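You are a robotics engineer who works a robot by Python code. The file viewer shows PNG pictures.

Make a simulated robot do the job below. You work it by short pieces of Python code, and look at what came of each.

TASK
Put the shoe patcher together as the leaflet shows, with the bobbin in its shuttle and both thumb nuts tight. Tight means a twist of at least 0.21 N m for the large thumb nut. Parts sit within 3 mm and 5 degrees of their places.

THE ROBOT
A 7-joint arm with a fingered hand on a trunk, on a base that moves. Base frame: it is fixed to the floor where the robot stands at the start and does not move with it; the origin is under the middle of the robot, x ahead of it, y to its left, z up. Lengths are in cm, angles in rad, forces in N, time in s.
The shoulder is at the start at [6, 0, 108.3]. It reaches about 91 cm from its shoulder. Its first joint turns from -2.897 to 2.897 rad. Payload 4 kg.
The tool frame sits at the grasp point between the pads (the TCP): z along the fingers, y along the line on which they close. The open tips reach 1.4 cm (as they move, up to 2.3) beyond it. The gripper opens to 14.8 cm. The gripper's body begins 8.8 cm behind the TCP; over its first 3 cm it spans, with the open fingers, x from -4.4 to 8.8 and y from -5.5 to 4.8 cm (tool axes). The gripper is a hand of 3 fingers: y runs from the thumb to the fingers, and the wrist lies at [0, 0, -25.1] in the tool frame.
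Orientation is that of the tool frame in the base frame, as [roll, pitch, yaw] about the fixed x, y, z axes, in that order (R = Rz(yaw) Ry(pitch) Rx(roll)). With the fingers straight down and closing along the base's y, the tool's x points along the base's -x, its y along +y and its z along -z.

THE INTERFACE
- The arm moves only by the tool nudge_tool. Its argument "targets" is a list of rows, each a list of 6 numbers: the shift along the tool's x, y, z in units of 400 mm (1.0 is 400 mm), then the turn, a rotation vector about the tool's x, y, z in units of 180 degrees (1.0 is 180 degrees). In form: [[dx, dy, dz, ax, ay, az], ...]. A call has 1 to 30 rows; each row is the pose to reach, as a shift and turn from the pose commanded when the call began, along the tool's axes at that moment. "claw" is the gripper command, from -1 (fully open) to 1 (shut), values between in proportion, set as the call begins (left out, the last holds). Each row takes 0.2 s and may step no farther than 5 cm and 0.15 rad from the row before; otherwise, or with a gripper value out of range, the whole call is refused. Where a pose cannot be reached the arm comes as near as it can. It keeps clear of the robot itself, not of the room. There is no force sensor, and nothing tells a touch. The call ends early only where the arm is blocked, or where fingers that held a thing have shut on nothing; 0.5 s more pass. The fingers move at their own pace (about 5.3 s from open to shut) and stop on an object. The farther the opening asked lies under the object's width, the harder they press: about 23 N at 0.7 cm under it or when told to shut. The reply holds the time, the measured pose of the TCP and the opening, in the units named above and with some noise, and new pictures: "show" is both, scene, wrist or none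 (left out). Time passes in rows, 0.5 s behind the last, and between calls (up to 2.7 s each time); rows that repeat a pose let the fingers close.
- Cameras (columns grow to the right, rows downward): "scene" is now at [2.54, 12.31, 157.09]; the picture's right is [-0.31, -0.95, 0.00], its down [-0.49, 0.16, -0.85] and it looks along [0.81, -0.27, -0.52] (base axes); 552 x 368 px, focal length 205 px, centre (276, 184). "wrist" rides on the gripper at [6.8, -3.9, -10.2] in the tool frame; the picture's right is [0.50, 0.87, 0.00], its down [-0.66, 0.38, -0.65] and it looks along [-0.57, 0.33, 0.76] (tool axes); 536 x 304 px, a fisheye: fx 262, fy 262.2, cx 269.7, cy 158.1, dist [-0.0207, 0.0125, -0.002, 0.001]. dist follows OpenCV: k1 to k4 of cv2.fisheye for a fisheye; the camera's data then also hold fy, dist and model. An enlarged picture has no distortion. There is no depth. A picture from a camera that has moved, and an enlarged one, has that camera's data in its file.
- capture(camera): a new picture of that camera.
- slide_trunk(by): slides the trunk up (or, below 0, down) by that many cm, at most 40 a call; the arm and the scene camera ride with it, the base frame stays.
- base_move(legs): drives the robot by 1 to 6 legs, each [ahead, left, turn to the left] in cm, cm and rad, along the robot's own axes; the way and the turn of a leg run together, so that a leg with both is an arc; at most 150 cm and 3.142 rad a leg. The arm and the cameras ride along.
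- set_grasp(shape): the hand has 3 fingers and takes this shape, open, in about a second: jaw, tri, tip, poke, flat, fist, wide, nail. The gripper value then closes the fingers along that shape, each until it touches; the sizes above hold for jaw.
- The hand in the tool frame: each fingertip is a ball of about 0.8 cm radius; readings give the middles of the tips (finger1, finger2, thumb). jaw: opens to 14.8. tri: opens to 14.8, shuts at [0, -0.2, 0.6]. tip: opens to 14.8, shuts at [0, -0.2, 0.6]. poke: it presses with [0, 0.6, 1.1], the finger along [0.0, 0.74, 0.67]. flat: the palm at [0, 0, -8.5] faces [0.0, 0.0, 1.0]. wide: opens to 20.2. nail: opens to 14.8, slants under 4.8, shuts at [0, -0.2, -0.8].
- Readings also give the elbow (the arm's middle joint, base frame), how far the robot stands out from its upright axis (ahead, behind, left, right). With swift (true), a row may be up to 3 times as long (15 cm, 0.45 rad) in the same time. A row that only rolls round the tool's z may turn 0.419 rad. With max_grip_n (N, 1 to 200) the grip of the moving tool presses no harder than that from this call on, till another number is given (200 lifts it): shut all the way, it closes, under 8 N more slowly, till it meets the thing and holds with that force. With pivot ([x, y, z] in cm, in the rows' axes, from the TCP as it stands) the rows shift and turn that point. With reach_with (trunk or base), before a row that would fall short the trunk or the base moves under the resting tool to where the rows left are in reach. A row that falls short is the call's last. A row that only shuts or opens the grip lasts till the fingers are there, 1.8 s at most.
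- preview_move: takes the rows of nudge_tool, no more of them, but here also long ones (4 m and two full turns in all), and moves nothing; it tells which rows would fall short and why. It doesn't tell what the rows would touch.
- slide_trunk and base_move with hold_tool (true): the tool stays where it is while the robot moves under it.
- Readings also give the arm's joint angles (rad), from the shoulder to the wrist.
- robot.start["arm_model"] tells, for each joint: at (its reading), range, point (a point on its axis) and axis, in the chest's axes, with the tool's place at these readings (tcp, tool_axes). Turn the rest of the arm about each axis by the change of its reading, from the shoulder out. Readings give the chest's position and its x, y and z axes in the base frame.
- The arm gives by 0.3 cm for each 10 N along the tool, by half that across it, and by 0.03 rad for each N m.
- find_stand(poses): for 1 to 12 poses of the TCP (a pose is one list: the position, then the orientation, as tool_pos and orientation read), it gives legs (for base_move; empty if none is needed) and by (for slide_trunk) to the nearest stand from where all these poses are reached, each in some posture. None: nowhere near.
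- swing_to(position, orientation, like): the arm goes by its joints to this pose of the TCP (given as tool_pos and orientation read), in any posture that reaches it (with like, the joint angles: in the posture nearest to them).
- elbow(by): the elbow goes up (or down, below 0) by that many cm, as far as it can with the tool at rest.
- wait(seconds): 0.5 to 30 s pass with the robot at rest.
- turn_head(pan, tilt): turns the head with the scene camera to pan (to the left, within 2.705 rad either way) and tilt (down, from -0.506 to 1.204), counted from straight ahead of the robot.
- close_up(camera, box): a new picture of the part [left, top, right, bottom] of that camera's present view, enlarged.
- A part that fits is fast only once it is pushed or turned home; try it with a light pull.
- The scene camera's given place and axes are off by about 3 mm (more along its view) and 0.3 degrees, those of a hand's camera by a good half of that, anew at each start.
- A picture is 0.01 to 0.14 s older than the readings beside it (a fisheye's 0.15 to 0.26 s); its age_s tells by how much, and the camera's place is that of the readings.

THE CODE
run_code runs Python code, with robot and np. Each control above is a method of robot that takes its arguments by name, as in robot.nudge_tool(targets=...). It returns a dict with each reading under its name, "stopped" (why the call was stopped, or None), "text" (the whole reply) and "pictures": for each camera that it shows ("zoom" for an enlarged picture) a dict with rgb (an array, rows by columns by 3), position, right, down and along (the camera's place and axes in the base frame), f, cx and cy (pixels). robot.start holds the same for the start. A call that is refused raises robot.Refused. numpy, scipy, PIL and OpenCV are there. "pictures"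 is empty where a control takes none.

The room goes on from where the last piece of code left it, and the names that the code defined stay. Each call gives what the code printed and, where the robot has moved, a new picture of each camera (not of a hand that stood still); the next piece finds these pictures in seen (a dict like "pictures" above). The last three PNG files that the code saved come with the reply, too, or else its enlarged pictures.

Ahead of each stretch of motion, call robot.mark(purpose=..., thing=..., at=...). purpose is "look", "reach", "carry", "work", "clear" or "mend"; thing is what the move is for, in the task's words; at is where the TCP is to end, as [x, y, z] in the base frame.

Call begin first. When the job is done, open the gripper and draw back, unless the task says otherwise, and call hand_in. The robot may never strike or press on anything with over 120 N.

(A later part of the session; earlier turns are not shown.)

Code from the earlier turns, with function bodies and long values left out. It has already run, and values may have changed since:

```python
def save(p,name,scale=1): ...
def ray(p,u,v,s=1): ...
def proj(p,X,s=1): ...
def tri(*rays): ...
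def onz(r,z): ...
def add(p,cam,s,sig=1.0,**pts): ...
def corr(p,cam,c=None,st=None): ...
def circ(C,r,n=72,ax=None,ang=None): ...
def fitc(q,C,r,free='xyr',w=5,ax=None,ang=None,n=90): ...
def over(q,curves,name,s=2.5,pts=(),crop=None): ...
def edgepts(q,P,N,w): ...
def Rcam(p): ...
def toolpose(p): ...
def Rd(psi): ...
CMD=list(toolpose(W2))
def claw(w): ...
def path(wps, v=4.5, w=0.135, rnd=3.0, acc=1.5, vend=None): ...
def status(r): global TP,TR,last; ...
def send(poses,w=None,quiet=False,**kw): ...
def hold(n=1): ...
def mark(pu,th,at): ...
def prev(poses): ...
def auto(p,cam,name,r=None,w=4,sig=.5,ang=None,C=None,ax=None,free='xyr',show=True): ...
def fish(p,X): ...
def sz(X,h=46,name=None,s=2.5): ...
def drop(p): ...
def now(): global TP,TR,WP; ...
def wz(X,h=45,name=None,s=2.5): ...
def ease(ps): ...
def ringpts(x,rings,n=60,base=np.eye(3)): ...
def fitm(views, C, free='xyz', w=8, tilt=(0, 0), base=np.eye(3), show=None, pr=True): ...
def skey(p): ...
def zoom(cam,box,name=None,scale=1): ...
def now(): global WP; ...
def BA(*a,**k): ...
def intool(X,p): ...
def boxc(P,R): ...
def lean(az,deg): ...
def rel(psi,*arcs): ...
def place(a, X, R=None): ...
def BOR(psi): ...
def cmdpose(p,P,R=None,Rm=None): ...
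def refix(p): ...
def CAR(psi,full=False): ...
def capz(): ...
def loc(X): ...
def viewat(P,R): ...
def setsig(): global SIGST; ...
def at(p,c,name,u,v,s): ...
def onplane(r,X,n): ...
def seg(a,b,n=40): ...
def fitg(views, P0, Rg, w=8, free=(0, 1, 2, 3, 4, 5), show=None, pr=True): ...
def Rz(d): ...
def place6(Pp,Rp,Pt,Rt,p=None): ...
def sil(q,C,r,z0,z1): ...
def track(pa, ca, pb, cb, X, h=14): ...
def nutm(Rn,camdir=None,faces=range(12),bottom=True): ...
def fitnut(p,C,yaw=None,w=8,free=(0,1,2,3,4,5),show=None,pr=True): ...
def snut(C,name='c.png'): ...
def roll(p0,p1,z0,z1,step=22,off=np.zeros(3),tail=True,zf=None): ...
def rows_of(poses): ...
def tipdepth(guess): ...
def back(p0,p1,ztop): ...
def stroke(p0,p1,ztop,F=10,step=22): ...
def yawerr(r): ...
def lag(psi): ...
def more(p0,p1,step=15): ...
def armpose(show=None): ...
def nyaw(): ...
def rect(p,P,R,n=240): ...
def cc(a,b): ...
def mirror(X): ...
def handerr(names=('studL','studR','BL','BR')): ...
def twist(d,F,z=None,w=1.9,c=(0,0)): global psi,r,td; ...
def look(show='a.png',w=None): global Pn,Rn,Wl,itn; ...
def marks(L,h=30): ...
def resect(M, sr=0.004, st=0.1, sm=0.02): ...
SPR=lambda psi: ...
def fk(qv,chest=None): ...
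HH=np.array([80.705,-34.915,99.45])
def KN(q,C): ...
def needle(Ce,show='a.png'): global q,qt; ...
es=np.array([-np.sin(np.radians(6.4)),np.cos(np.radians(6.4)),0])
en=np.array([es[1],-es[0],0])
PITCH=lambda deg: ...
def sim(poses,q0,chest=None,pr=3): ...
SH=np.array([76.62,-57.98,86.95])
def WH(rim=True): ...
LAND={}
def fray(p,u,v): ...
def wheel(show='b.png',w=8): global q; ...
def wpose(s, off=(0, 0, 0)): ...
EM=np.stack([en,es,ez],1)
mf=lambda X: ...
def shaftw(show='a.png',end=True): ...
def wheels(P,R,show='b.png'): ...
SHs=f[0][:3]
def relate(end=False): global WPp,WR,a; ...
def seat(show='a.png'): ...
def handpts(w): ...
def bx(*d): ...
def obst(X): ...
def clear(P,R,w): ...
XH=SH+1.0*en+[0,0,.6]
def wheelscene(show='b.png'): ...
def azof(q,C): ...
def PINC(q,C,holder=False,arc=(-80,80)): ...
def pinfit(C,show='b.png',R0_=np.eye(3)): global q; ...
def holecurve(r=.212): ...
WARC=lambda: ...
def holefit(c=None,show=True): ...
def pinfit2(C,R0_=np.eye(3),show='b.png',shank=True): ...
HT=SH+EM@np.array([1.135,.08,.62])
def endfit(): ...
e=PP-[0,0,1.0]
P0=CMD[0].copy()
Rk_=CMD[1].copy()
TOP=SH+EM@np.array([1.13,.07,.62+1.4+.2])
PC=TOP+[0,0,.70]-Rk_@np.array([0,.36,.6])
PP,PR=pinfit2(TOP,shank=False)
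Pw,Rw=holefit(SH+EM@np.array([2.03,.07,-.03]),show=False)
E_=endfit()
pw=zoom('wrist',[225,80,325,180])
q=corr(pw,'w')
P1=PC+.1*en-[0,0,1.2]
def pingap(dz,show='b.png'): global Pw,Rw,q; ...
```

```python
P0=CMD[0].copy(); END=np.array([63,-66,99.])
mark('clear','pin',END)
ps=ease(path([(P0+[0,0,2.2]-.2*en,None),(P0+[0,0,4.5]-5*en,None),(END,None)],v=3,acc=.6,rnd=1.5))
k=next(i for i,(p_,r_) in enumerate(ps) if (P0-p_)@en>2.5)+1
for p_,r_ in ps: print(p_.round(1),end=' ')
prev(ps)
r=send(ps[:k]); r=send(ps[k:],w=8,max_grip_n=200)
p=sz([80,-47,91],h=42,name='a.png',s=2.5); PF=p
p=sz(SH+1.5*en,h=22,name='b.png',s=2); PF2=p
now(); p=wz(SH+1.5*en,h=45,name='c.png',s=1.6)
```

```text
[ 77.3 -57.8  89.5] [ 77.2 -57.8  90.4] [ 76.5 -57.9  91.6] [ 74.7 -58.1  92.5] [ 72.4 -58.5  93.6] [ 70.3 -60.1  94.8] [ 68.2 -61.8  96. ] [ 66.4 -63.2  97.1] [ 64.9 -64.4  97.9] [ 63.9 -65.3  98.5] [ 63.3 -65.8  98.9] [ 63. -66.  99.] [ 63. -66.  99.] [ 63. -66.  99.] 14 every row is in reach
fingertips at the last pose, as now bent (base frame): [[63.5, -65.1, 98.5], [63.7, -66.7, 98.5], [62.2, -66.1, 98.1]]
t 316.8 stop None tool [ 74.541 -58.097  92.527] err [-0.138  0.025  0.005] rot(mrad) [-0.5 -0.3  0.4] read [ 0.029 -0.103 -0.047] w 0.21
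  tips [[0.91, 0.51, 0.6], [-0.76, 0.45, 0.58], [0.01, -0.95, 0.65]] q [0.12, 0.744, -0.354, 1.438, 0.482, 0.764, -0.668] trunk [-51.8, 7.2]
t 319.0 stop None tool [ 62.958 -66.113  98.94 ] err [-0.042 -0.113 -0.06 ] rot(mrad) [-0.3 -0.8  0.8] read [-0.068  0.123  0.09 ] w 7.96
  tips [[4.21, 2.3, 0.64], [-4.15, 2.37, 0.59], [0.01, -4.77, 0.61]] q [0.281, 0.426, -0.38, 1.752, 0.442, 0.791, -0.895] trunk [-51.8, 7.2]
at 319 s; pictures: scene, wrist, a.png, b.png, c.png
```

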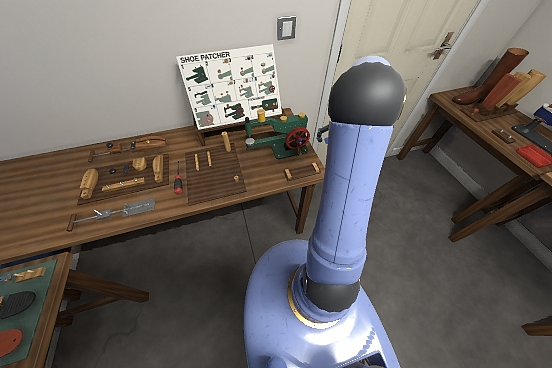

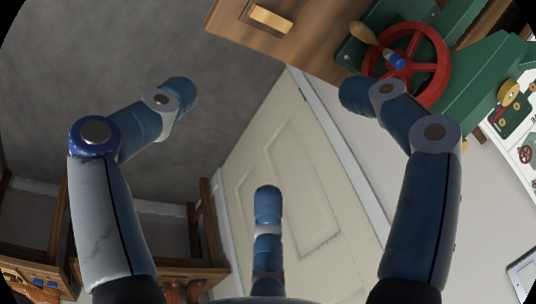

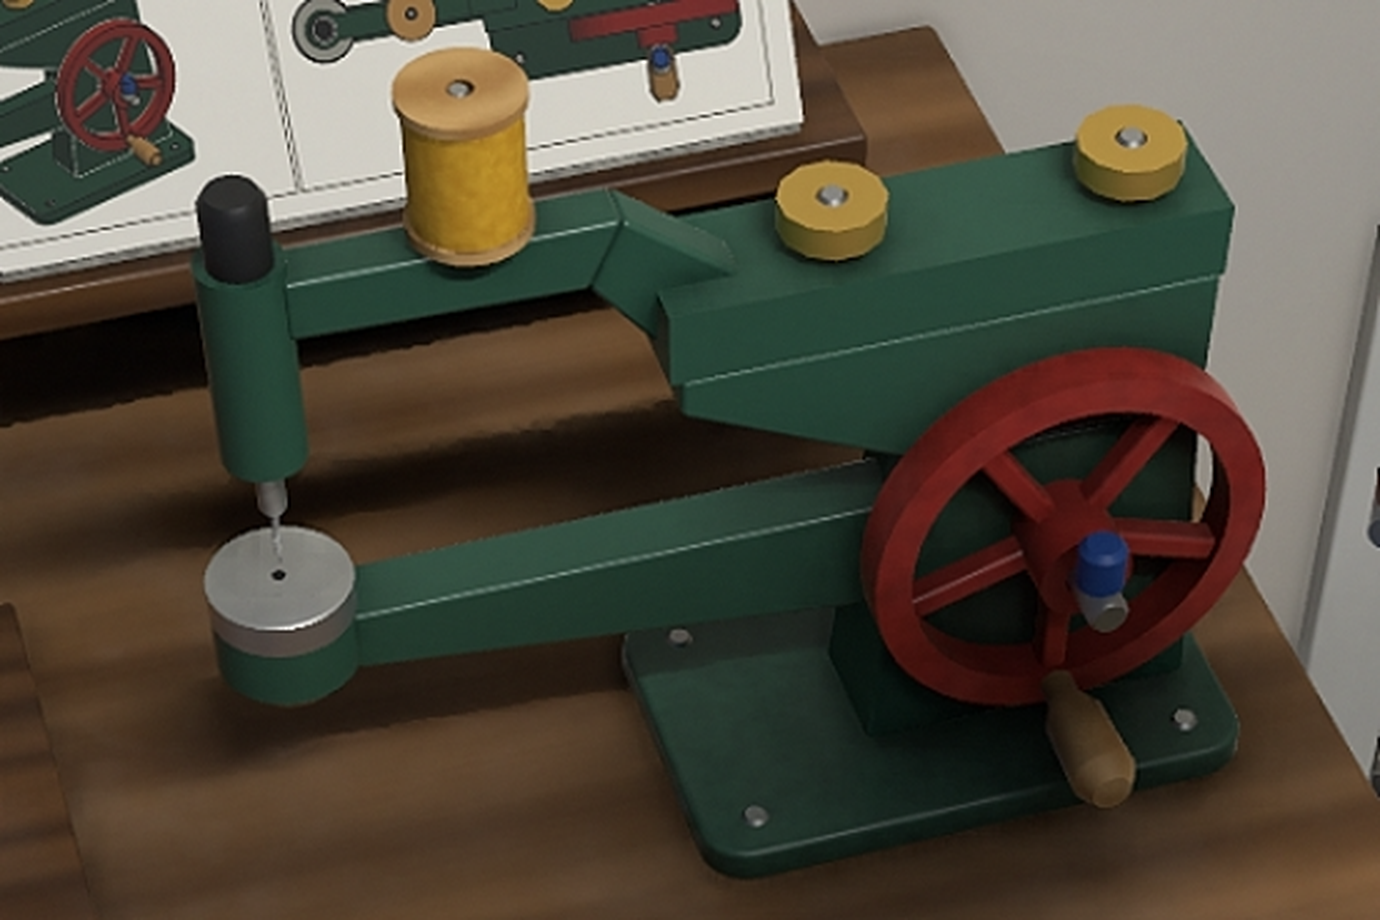

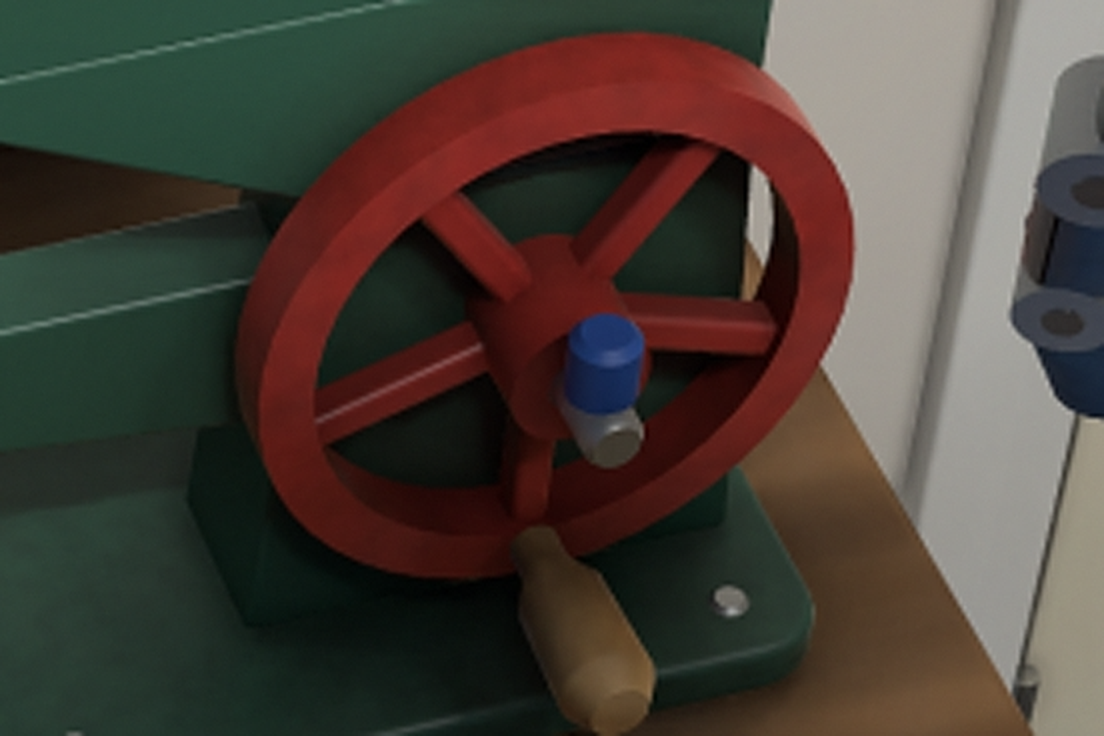

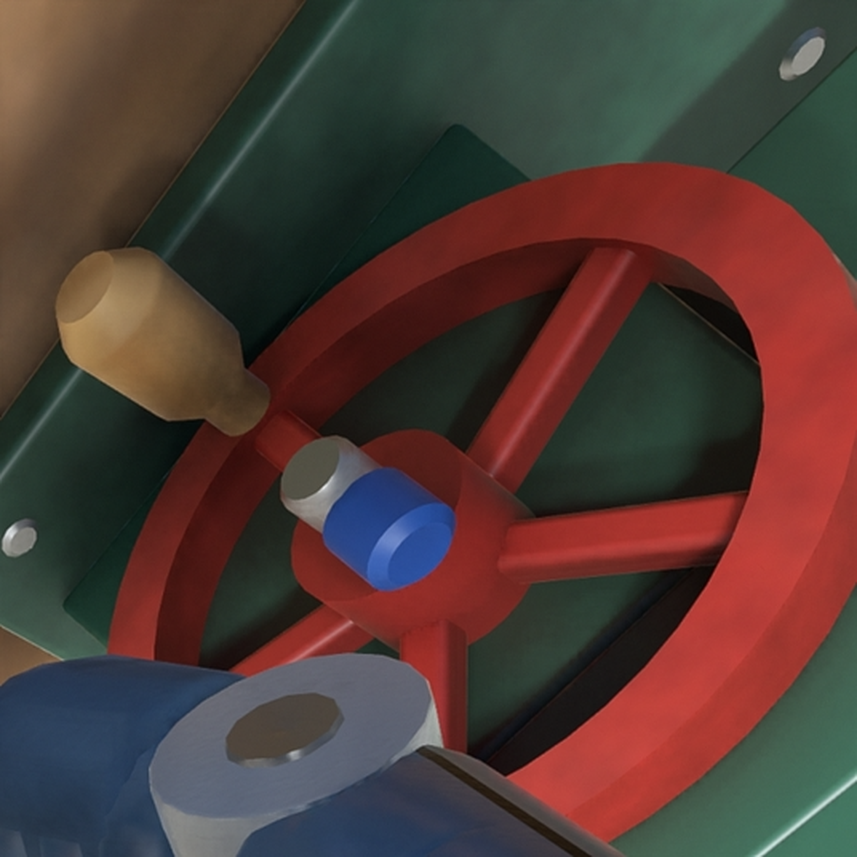

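```python
qs=corr(PF,'s'); qs2=corr(PF2,'s')
for n in ('nutL','nutR','spool','cap'):
    f0=LAND[n]; f=fitc(qs,f0[:3],f0[3],'xy',w=4); print(n,(f[0]-f0)[:2].round(3),f[1:])
E=fitc(qs2,SHs,.475,'yz',w=4,ax=en)[0][:3]; Hh=E+en+[0,0,.6]; az=azof(qs2,Hh)
f=fitc(qs2,Hh,.696,'yz',w=5,ang=(az-70,az+70)); print('pin head bottom above the shaft',(f[0][:3]-Hh).round(3),f[1:])
Pc=wheelscene(None or 'c.png')
hd=onplane(ray(qs2,620,711,2),Pc-3.47*en,en)-Pc; print('handle angle',np.degrees(np.arctan2(hd@es,-hd[2])).round(1))
az=azof(qs,HH); h1=fitc(qs,HH,1.2,'yz',w=4,ang=(az-80,az+80))[0]; k1=fitc(qs,HH,.895,'yz',w=3,ang=(az-70,az+70))[0]; print('knob gap',(k1-h1)[:3].round(3))
p=zoom('scene',[168,38,292,134],'a.png',2.6)
p=robot.capture(camera='scene')['pictures']['scene']; save(p,'b.png',2.5)
```

```text
nutL [ 0.013 -0.026] (0.14, 90)
nutR [ 0.013 -0.028] (0.15, 87)
spool [ 0.037 -0.014] (0.13, 84)
cap [ 0.002 -0.024] (0.05, 90)
pin head bottom above the shaft [ 0.     0.008 -0.004] (0.1, 90)
wheel (scene) [1.847 0.025 0.   ]
handle angle -0.1
knob gap [ 0.    -0.184 -0.217]
at 319 s; pictures: c.png, a.png, b.png
```

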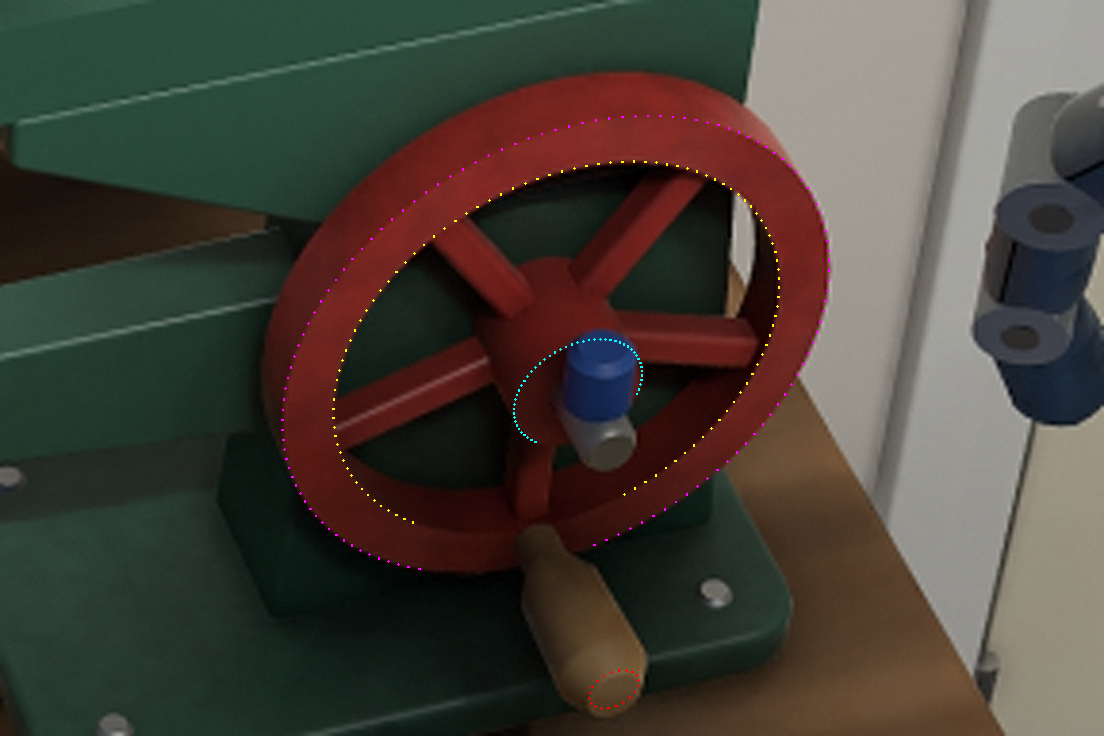

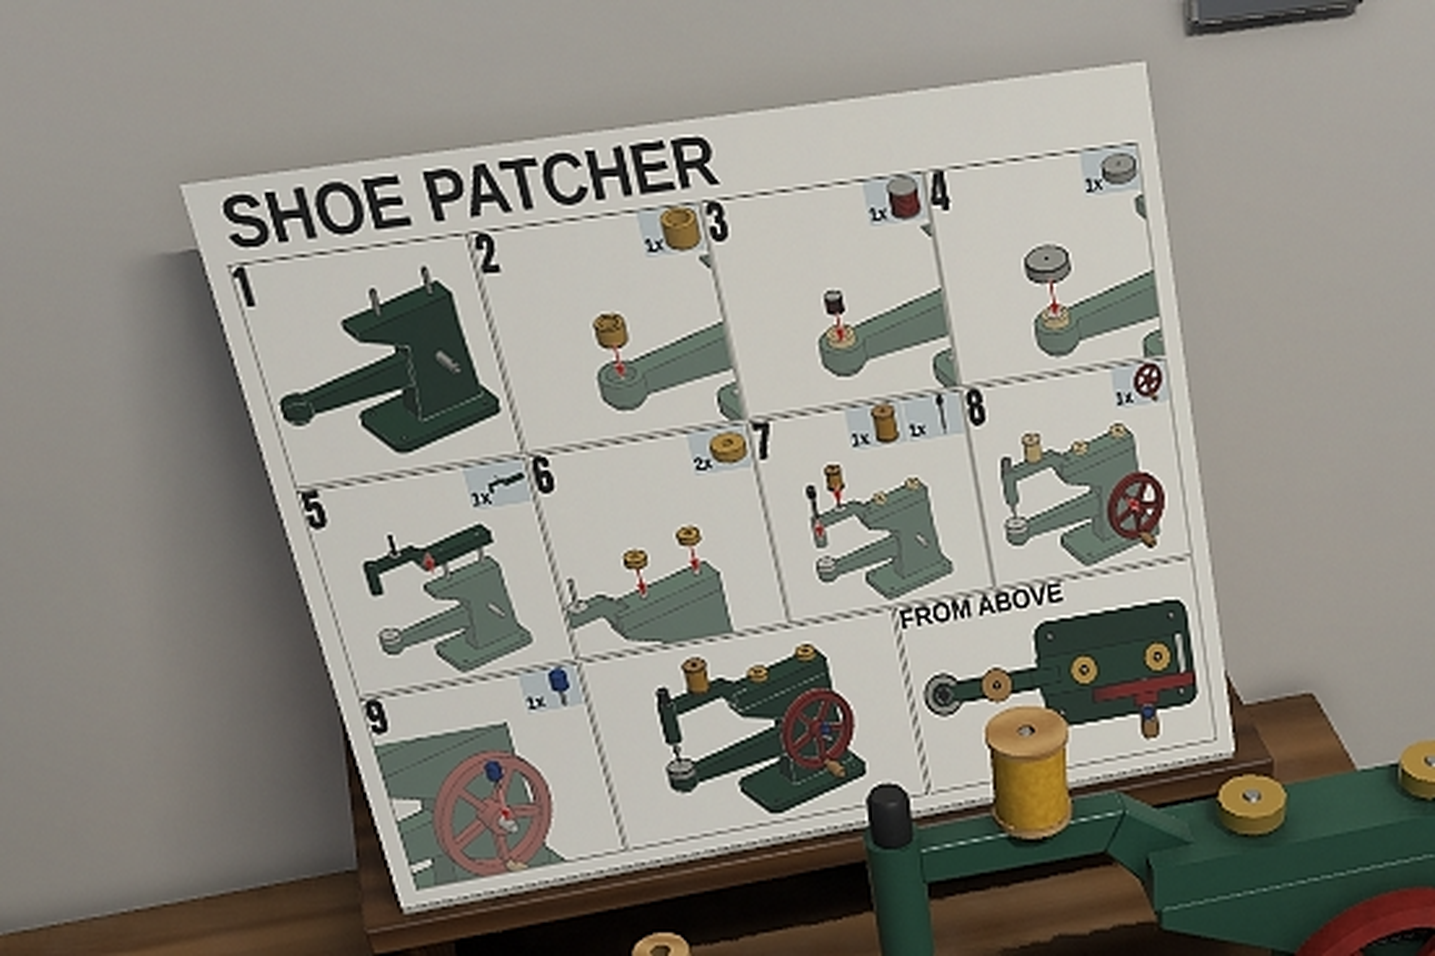

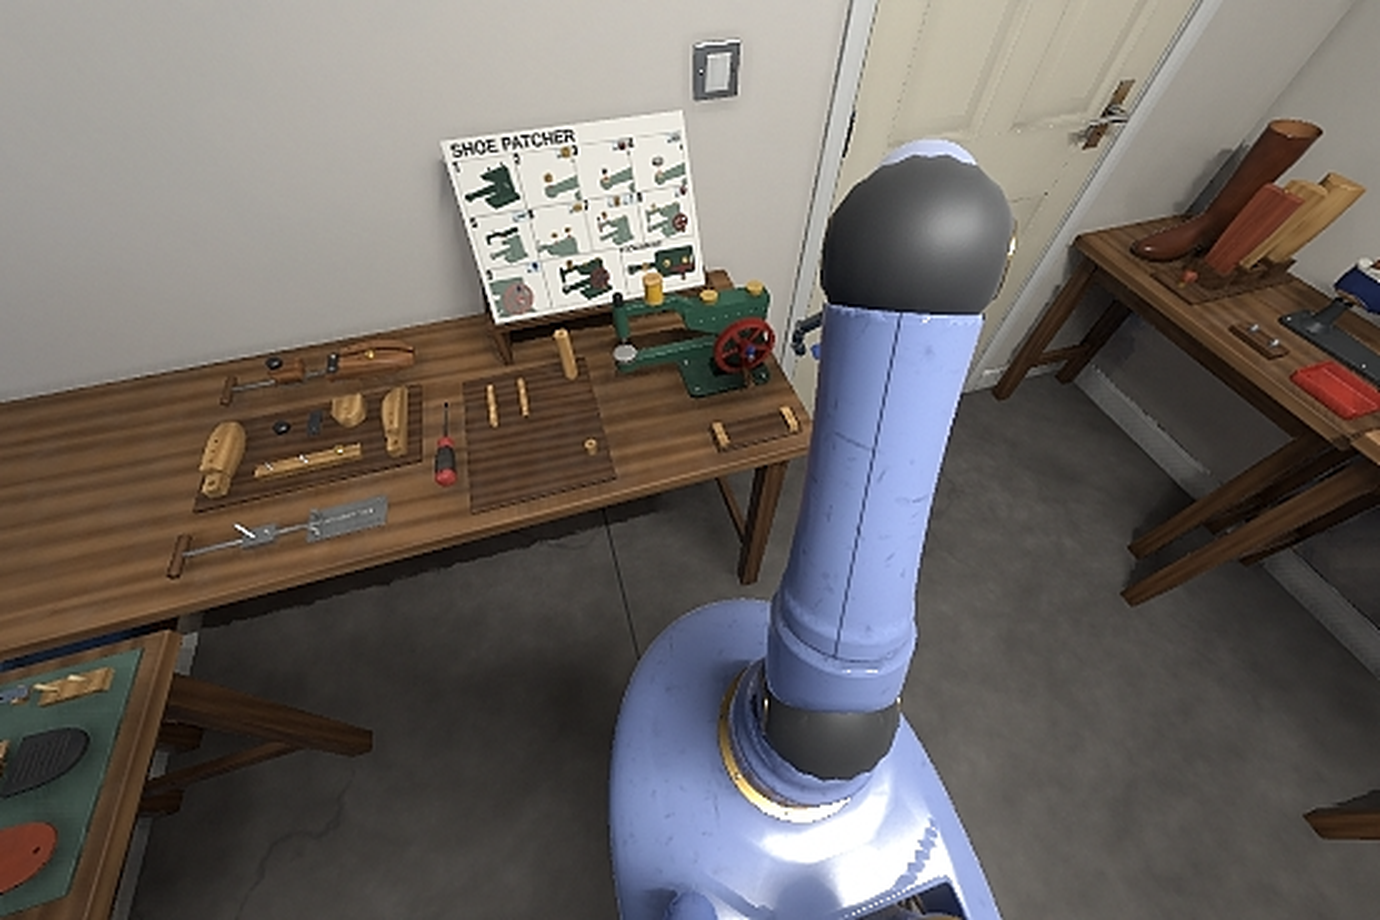

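```python
p=sz(HH+[0,0,.5],h=16); qs=corr(p,'s'); C=np.array([80.715,-34.965,99.45]); az=azof(qs,C)
print('knob bottom',fitc(qs,C,.895,'yz',w=5,ang=(az-70,az+70)),'knob top',fitc(qs,C+[0,0,2.1],.697,'yz',w=4,ang=(az-60,az+60)))
over(qs,[circ(C,1.2,40),circ(C,.895,40),circ(C+[0,0,2.1],.697,40)],'a.png',2)
```

```text
knob bottom (array([ 80.715, -35.008,  99.423,   0.895]), 0.13, 90) knob top (array([ 80.715, -34.988, 101.536,   0.697]), 0.2, 76)
at 319 s; pictures: a.png
```

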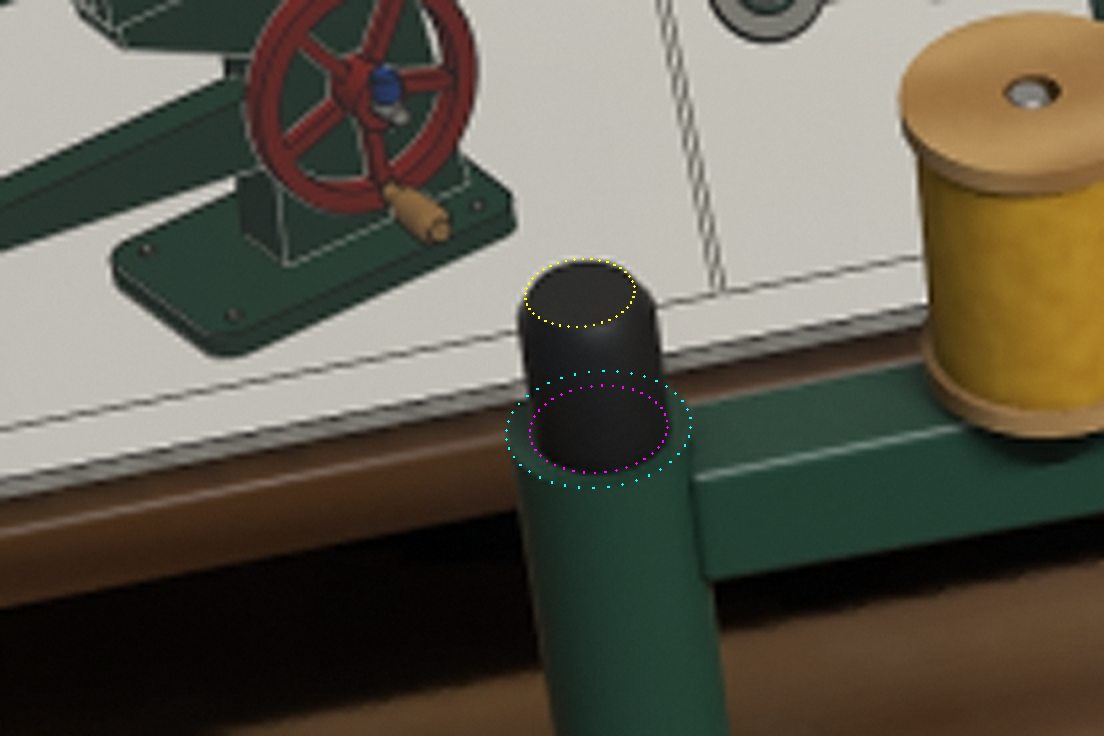

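Request:
hand_in()

```text
Handed in.
```

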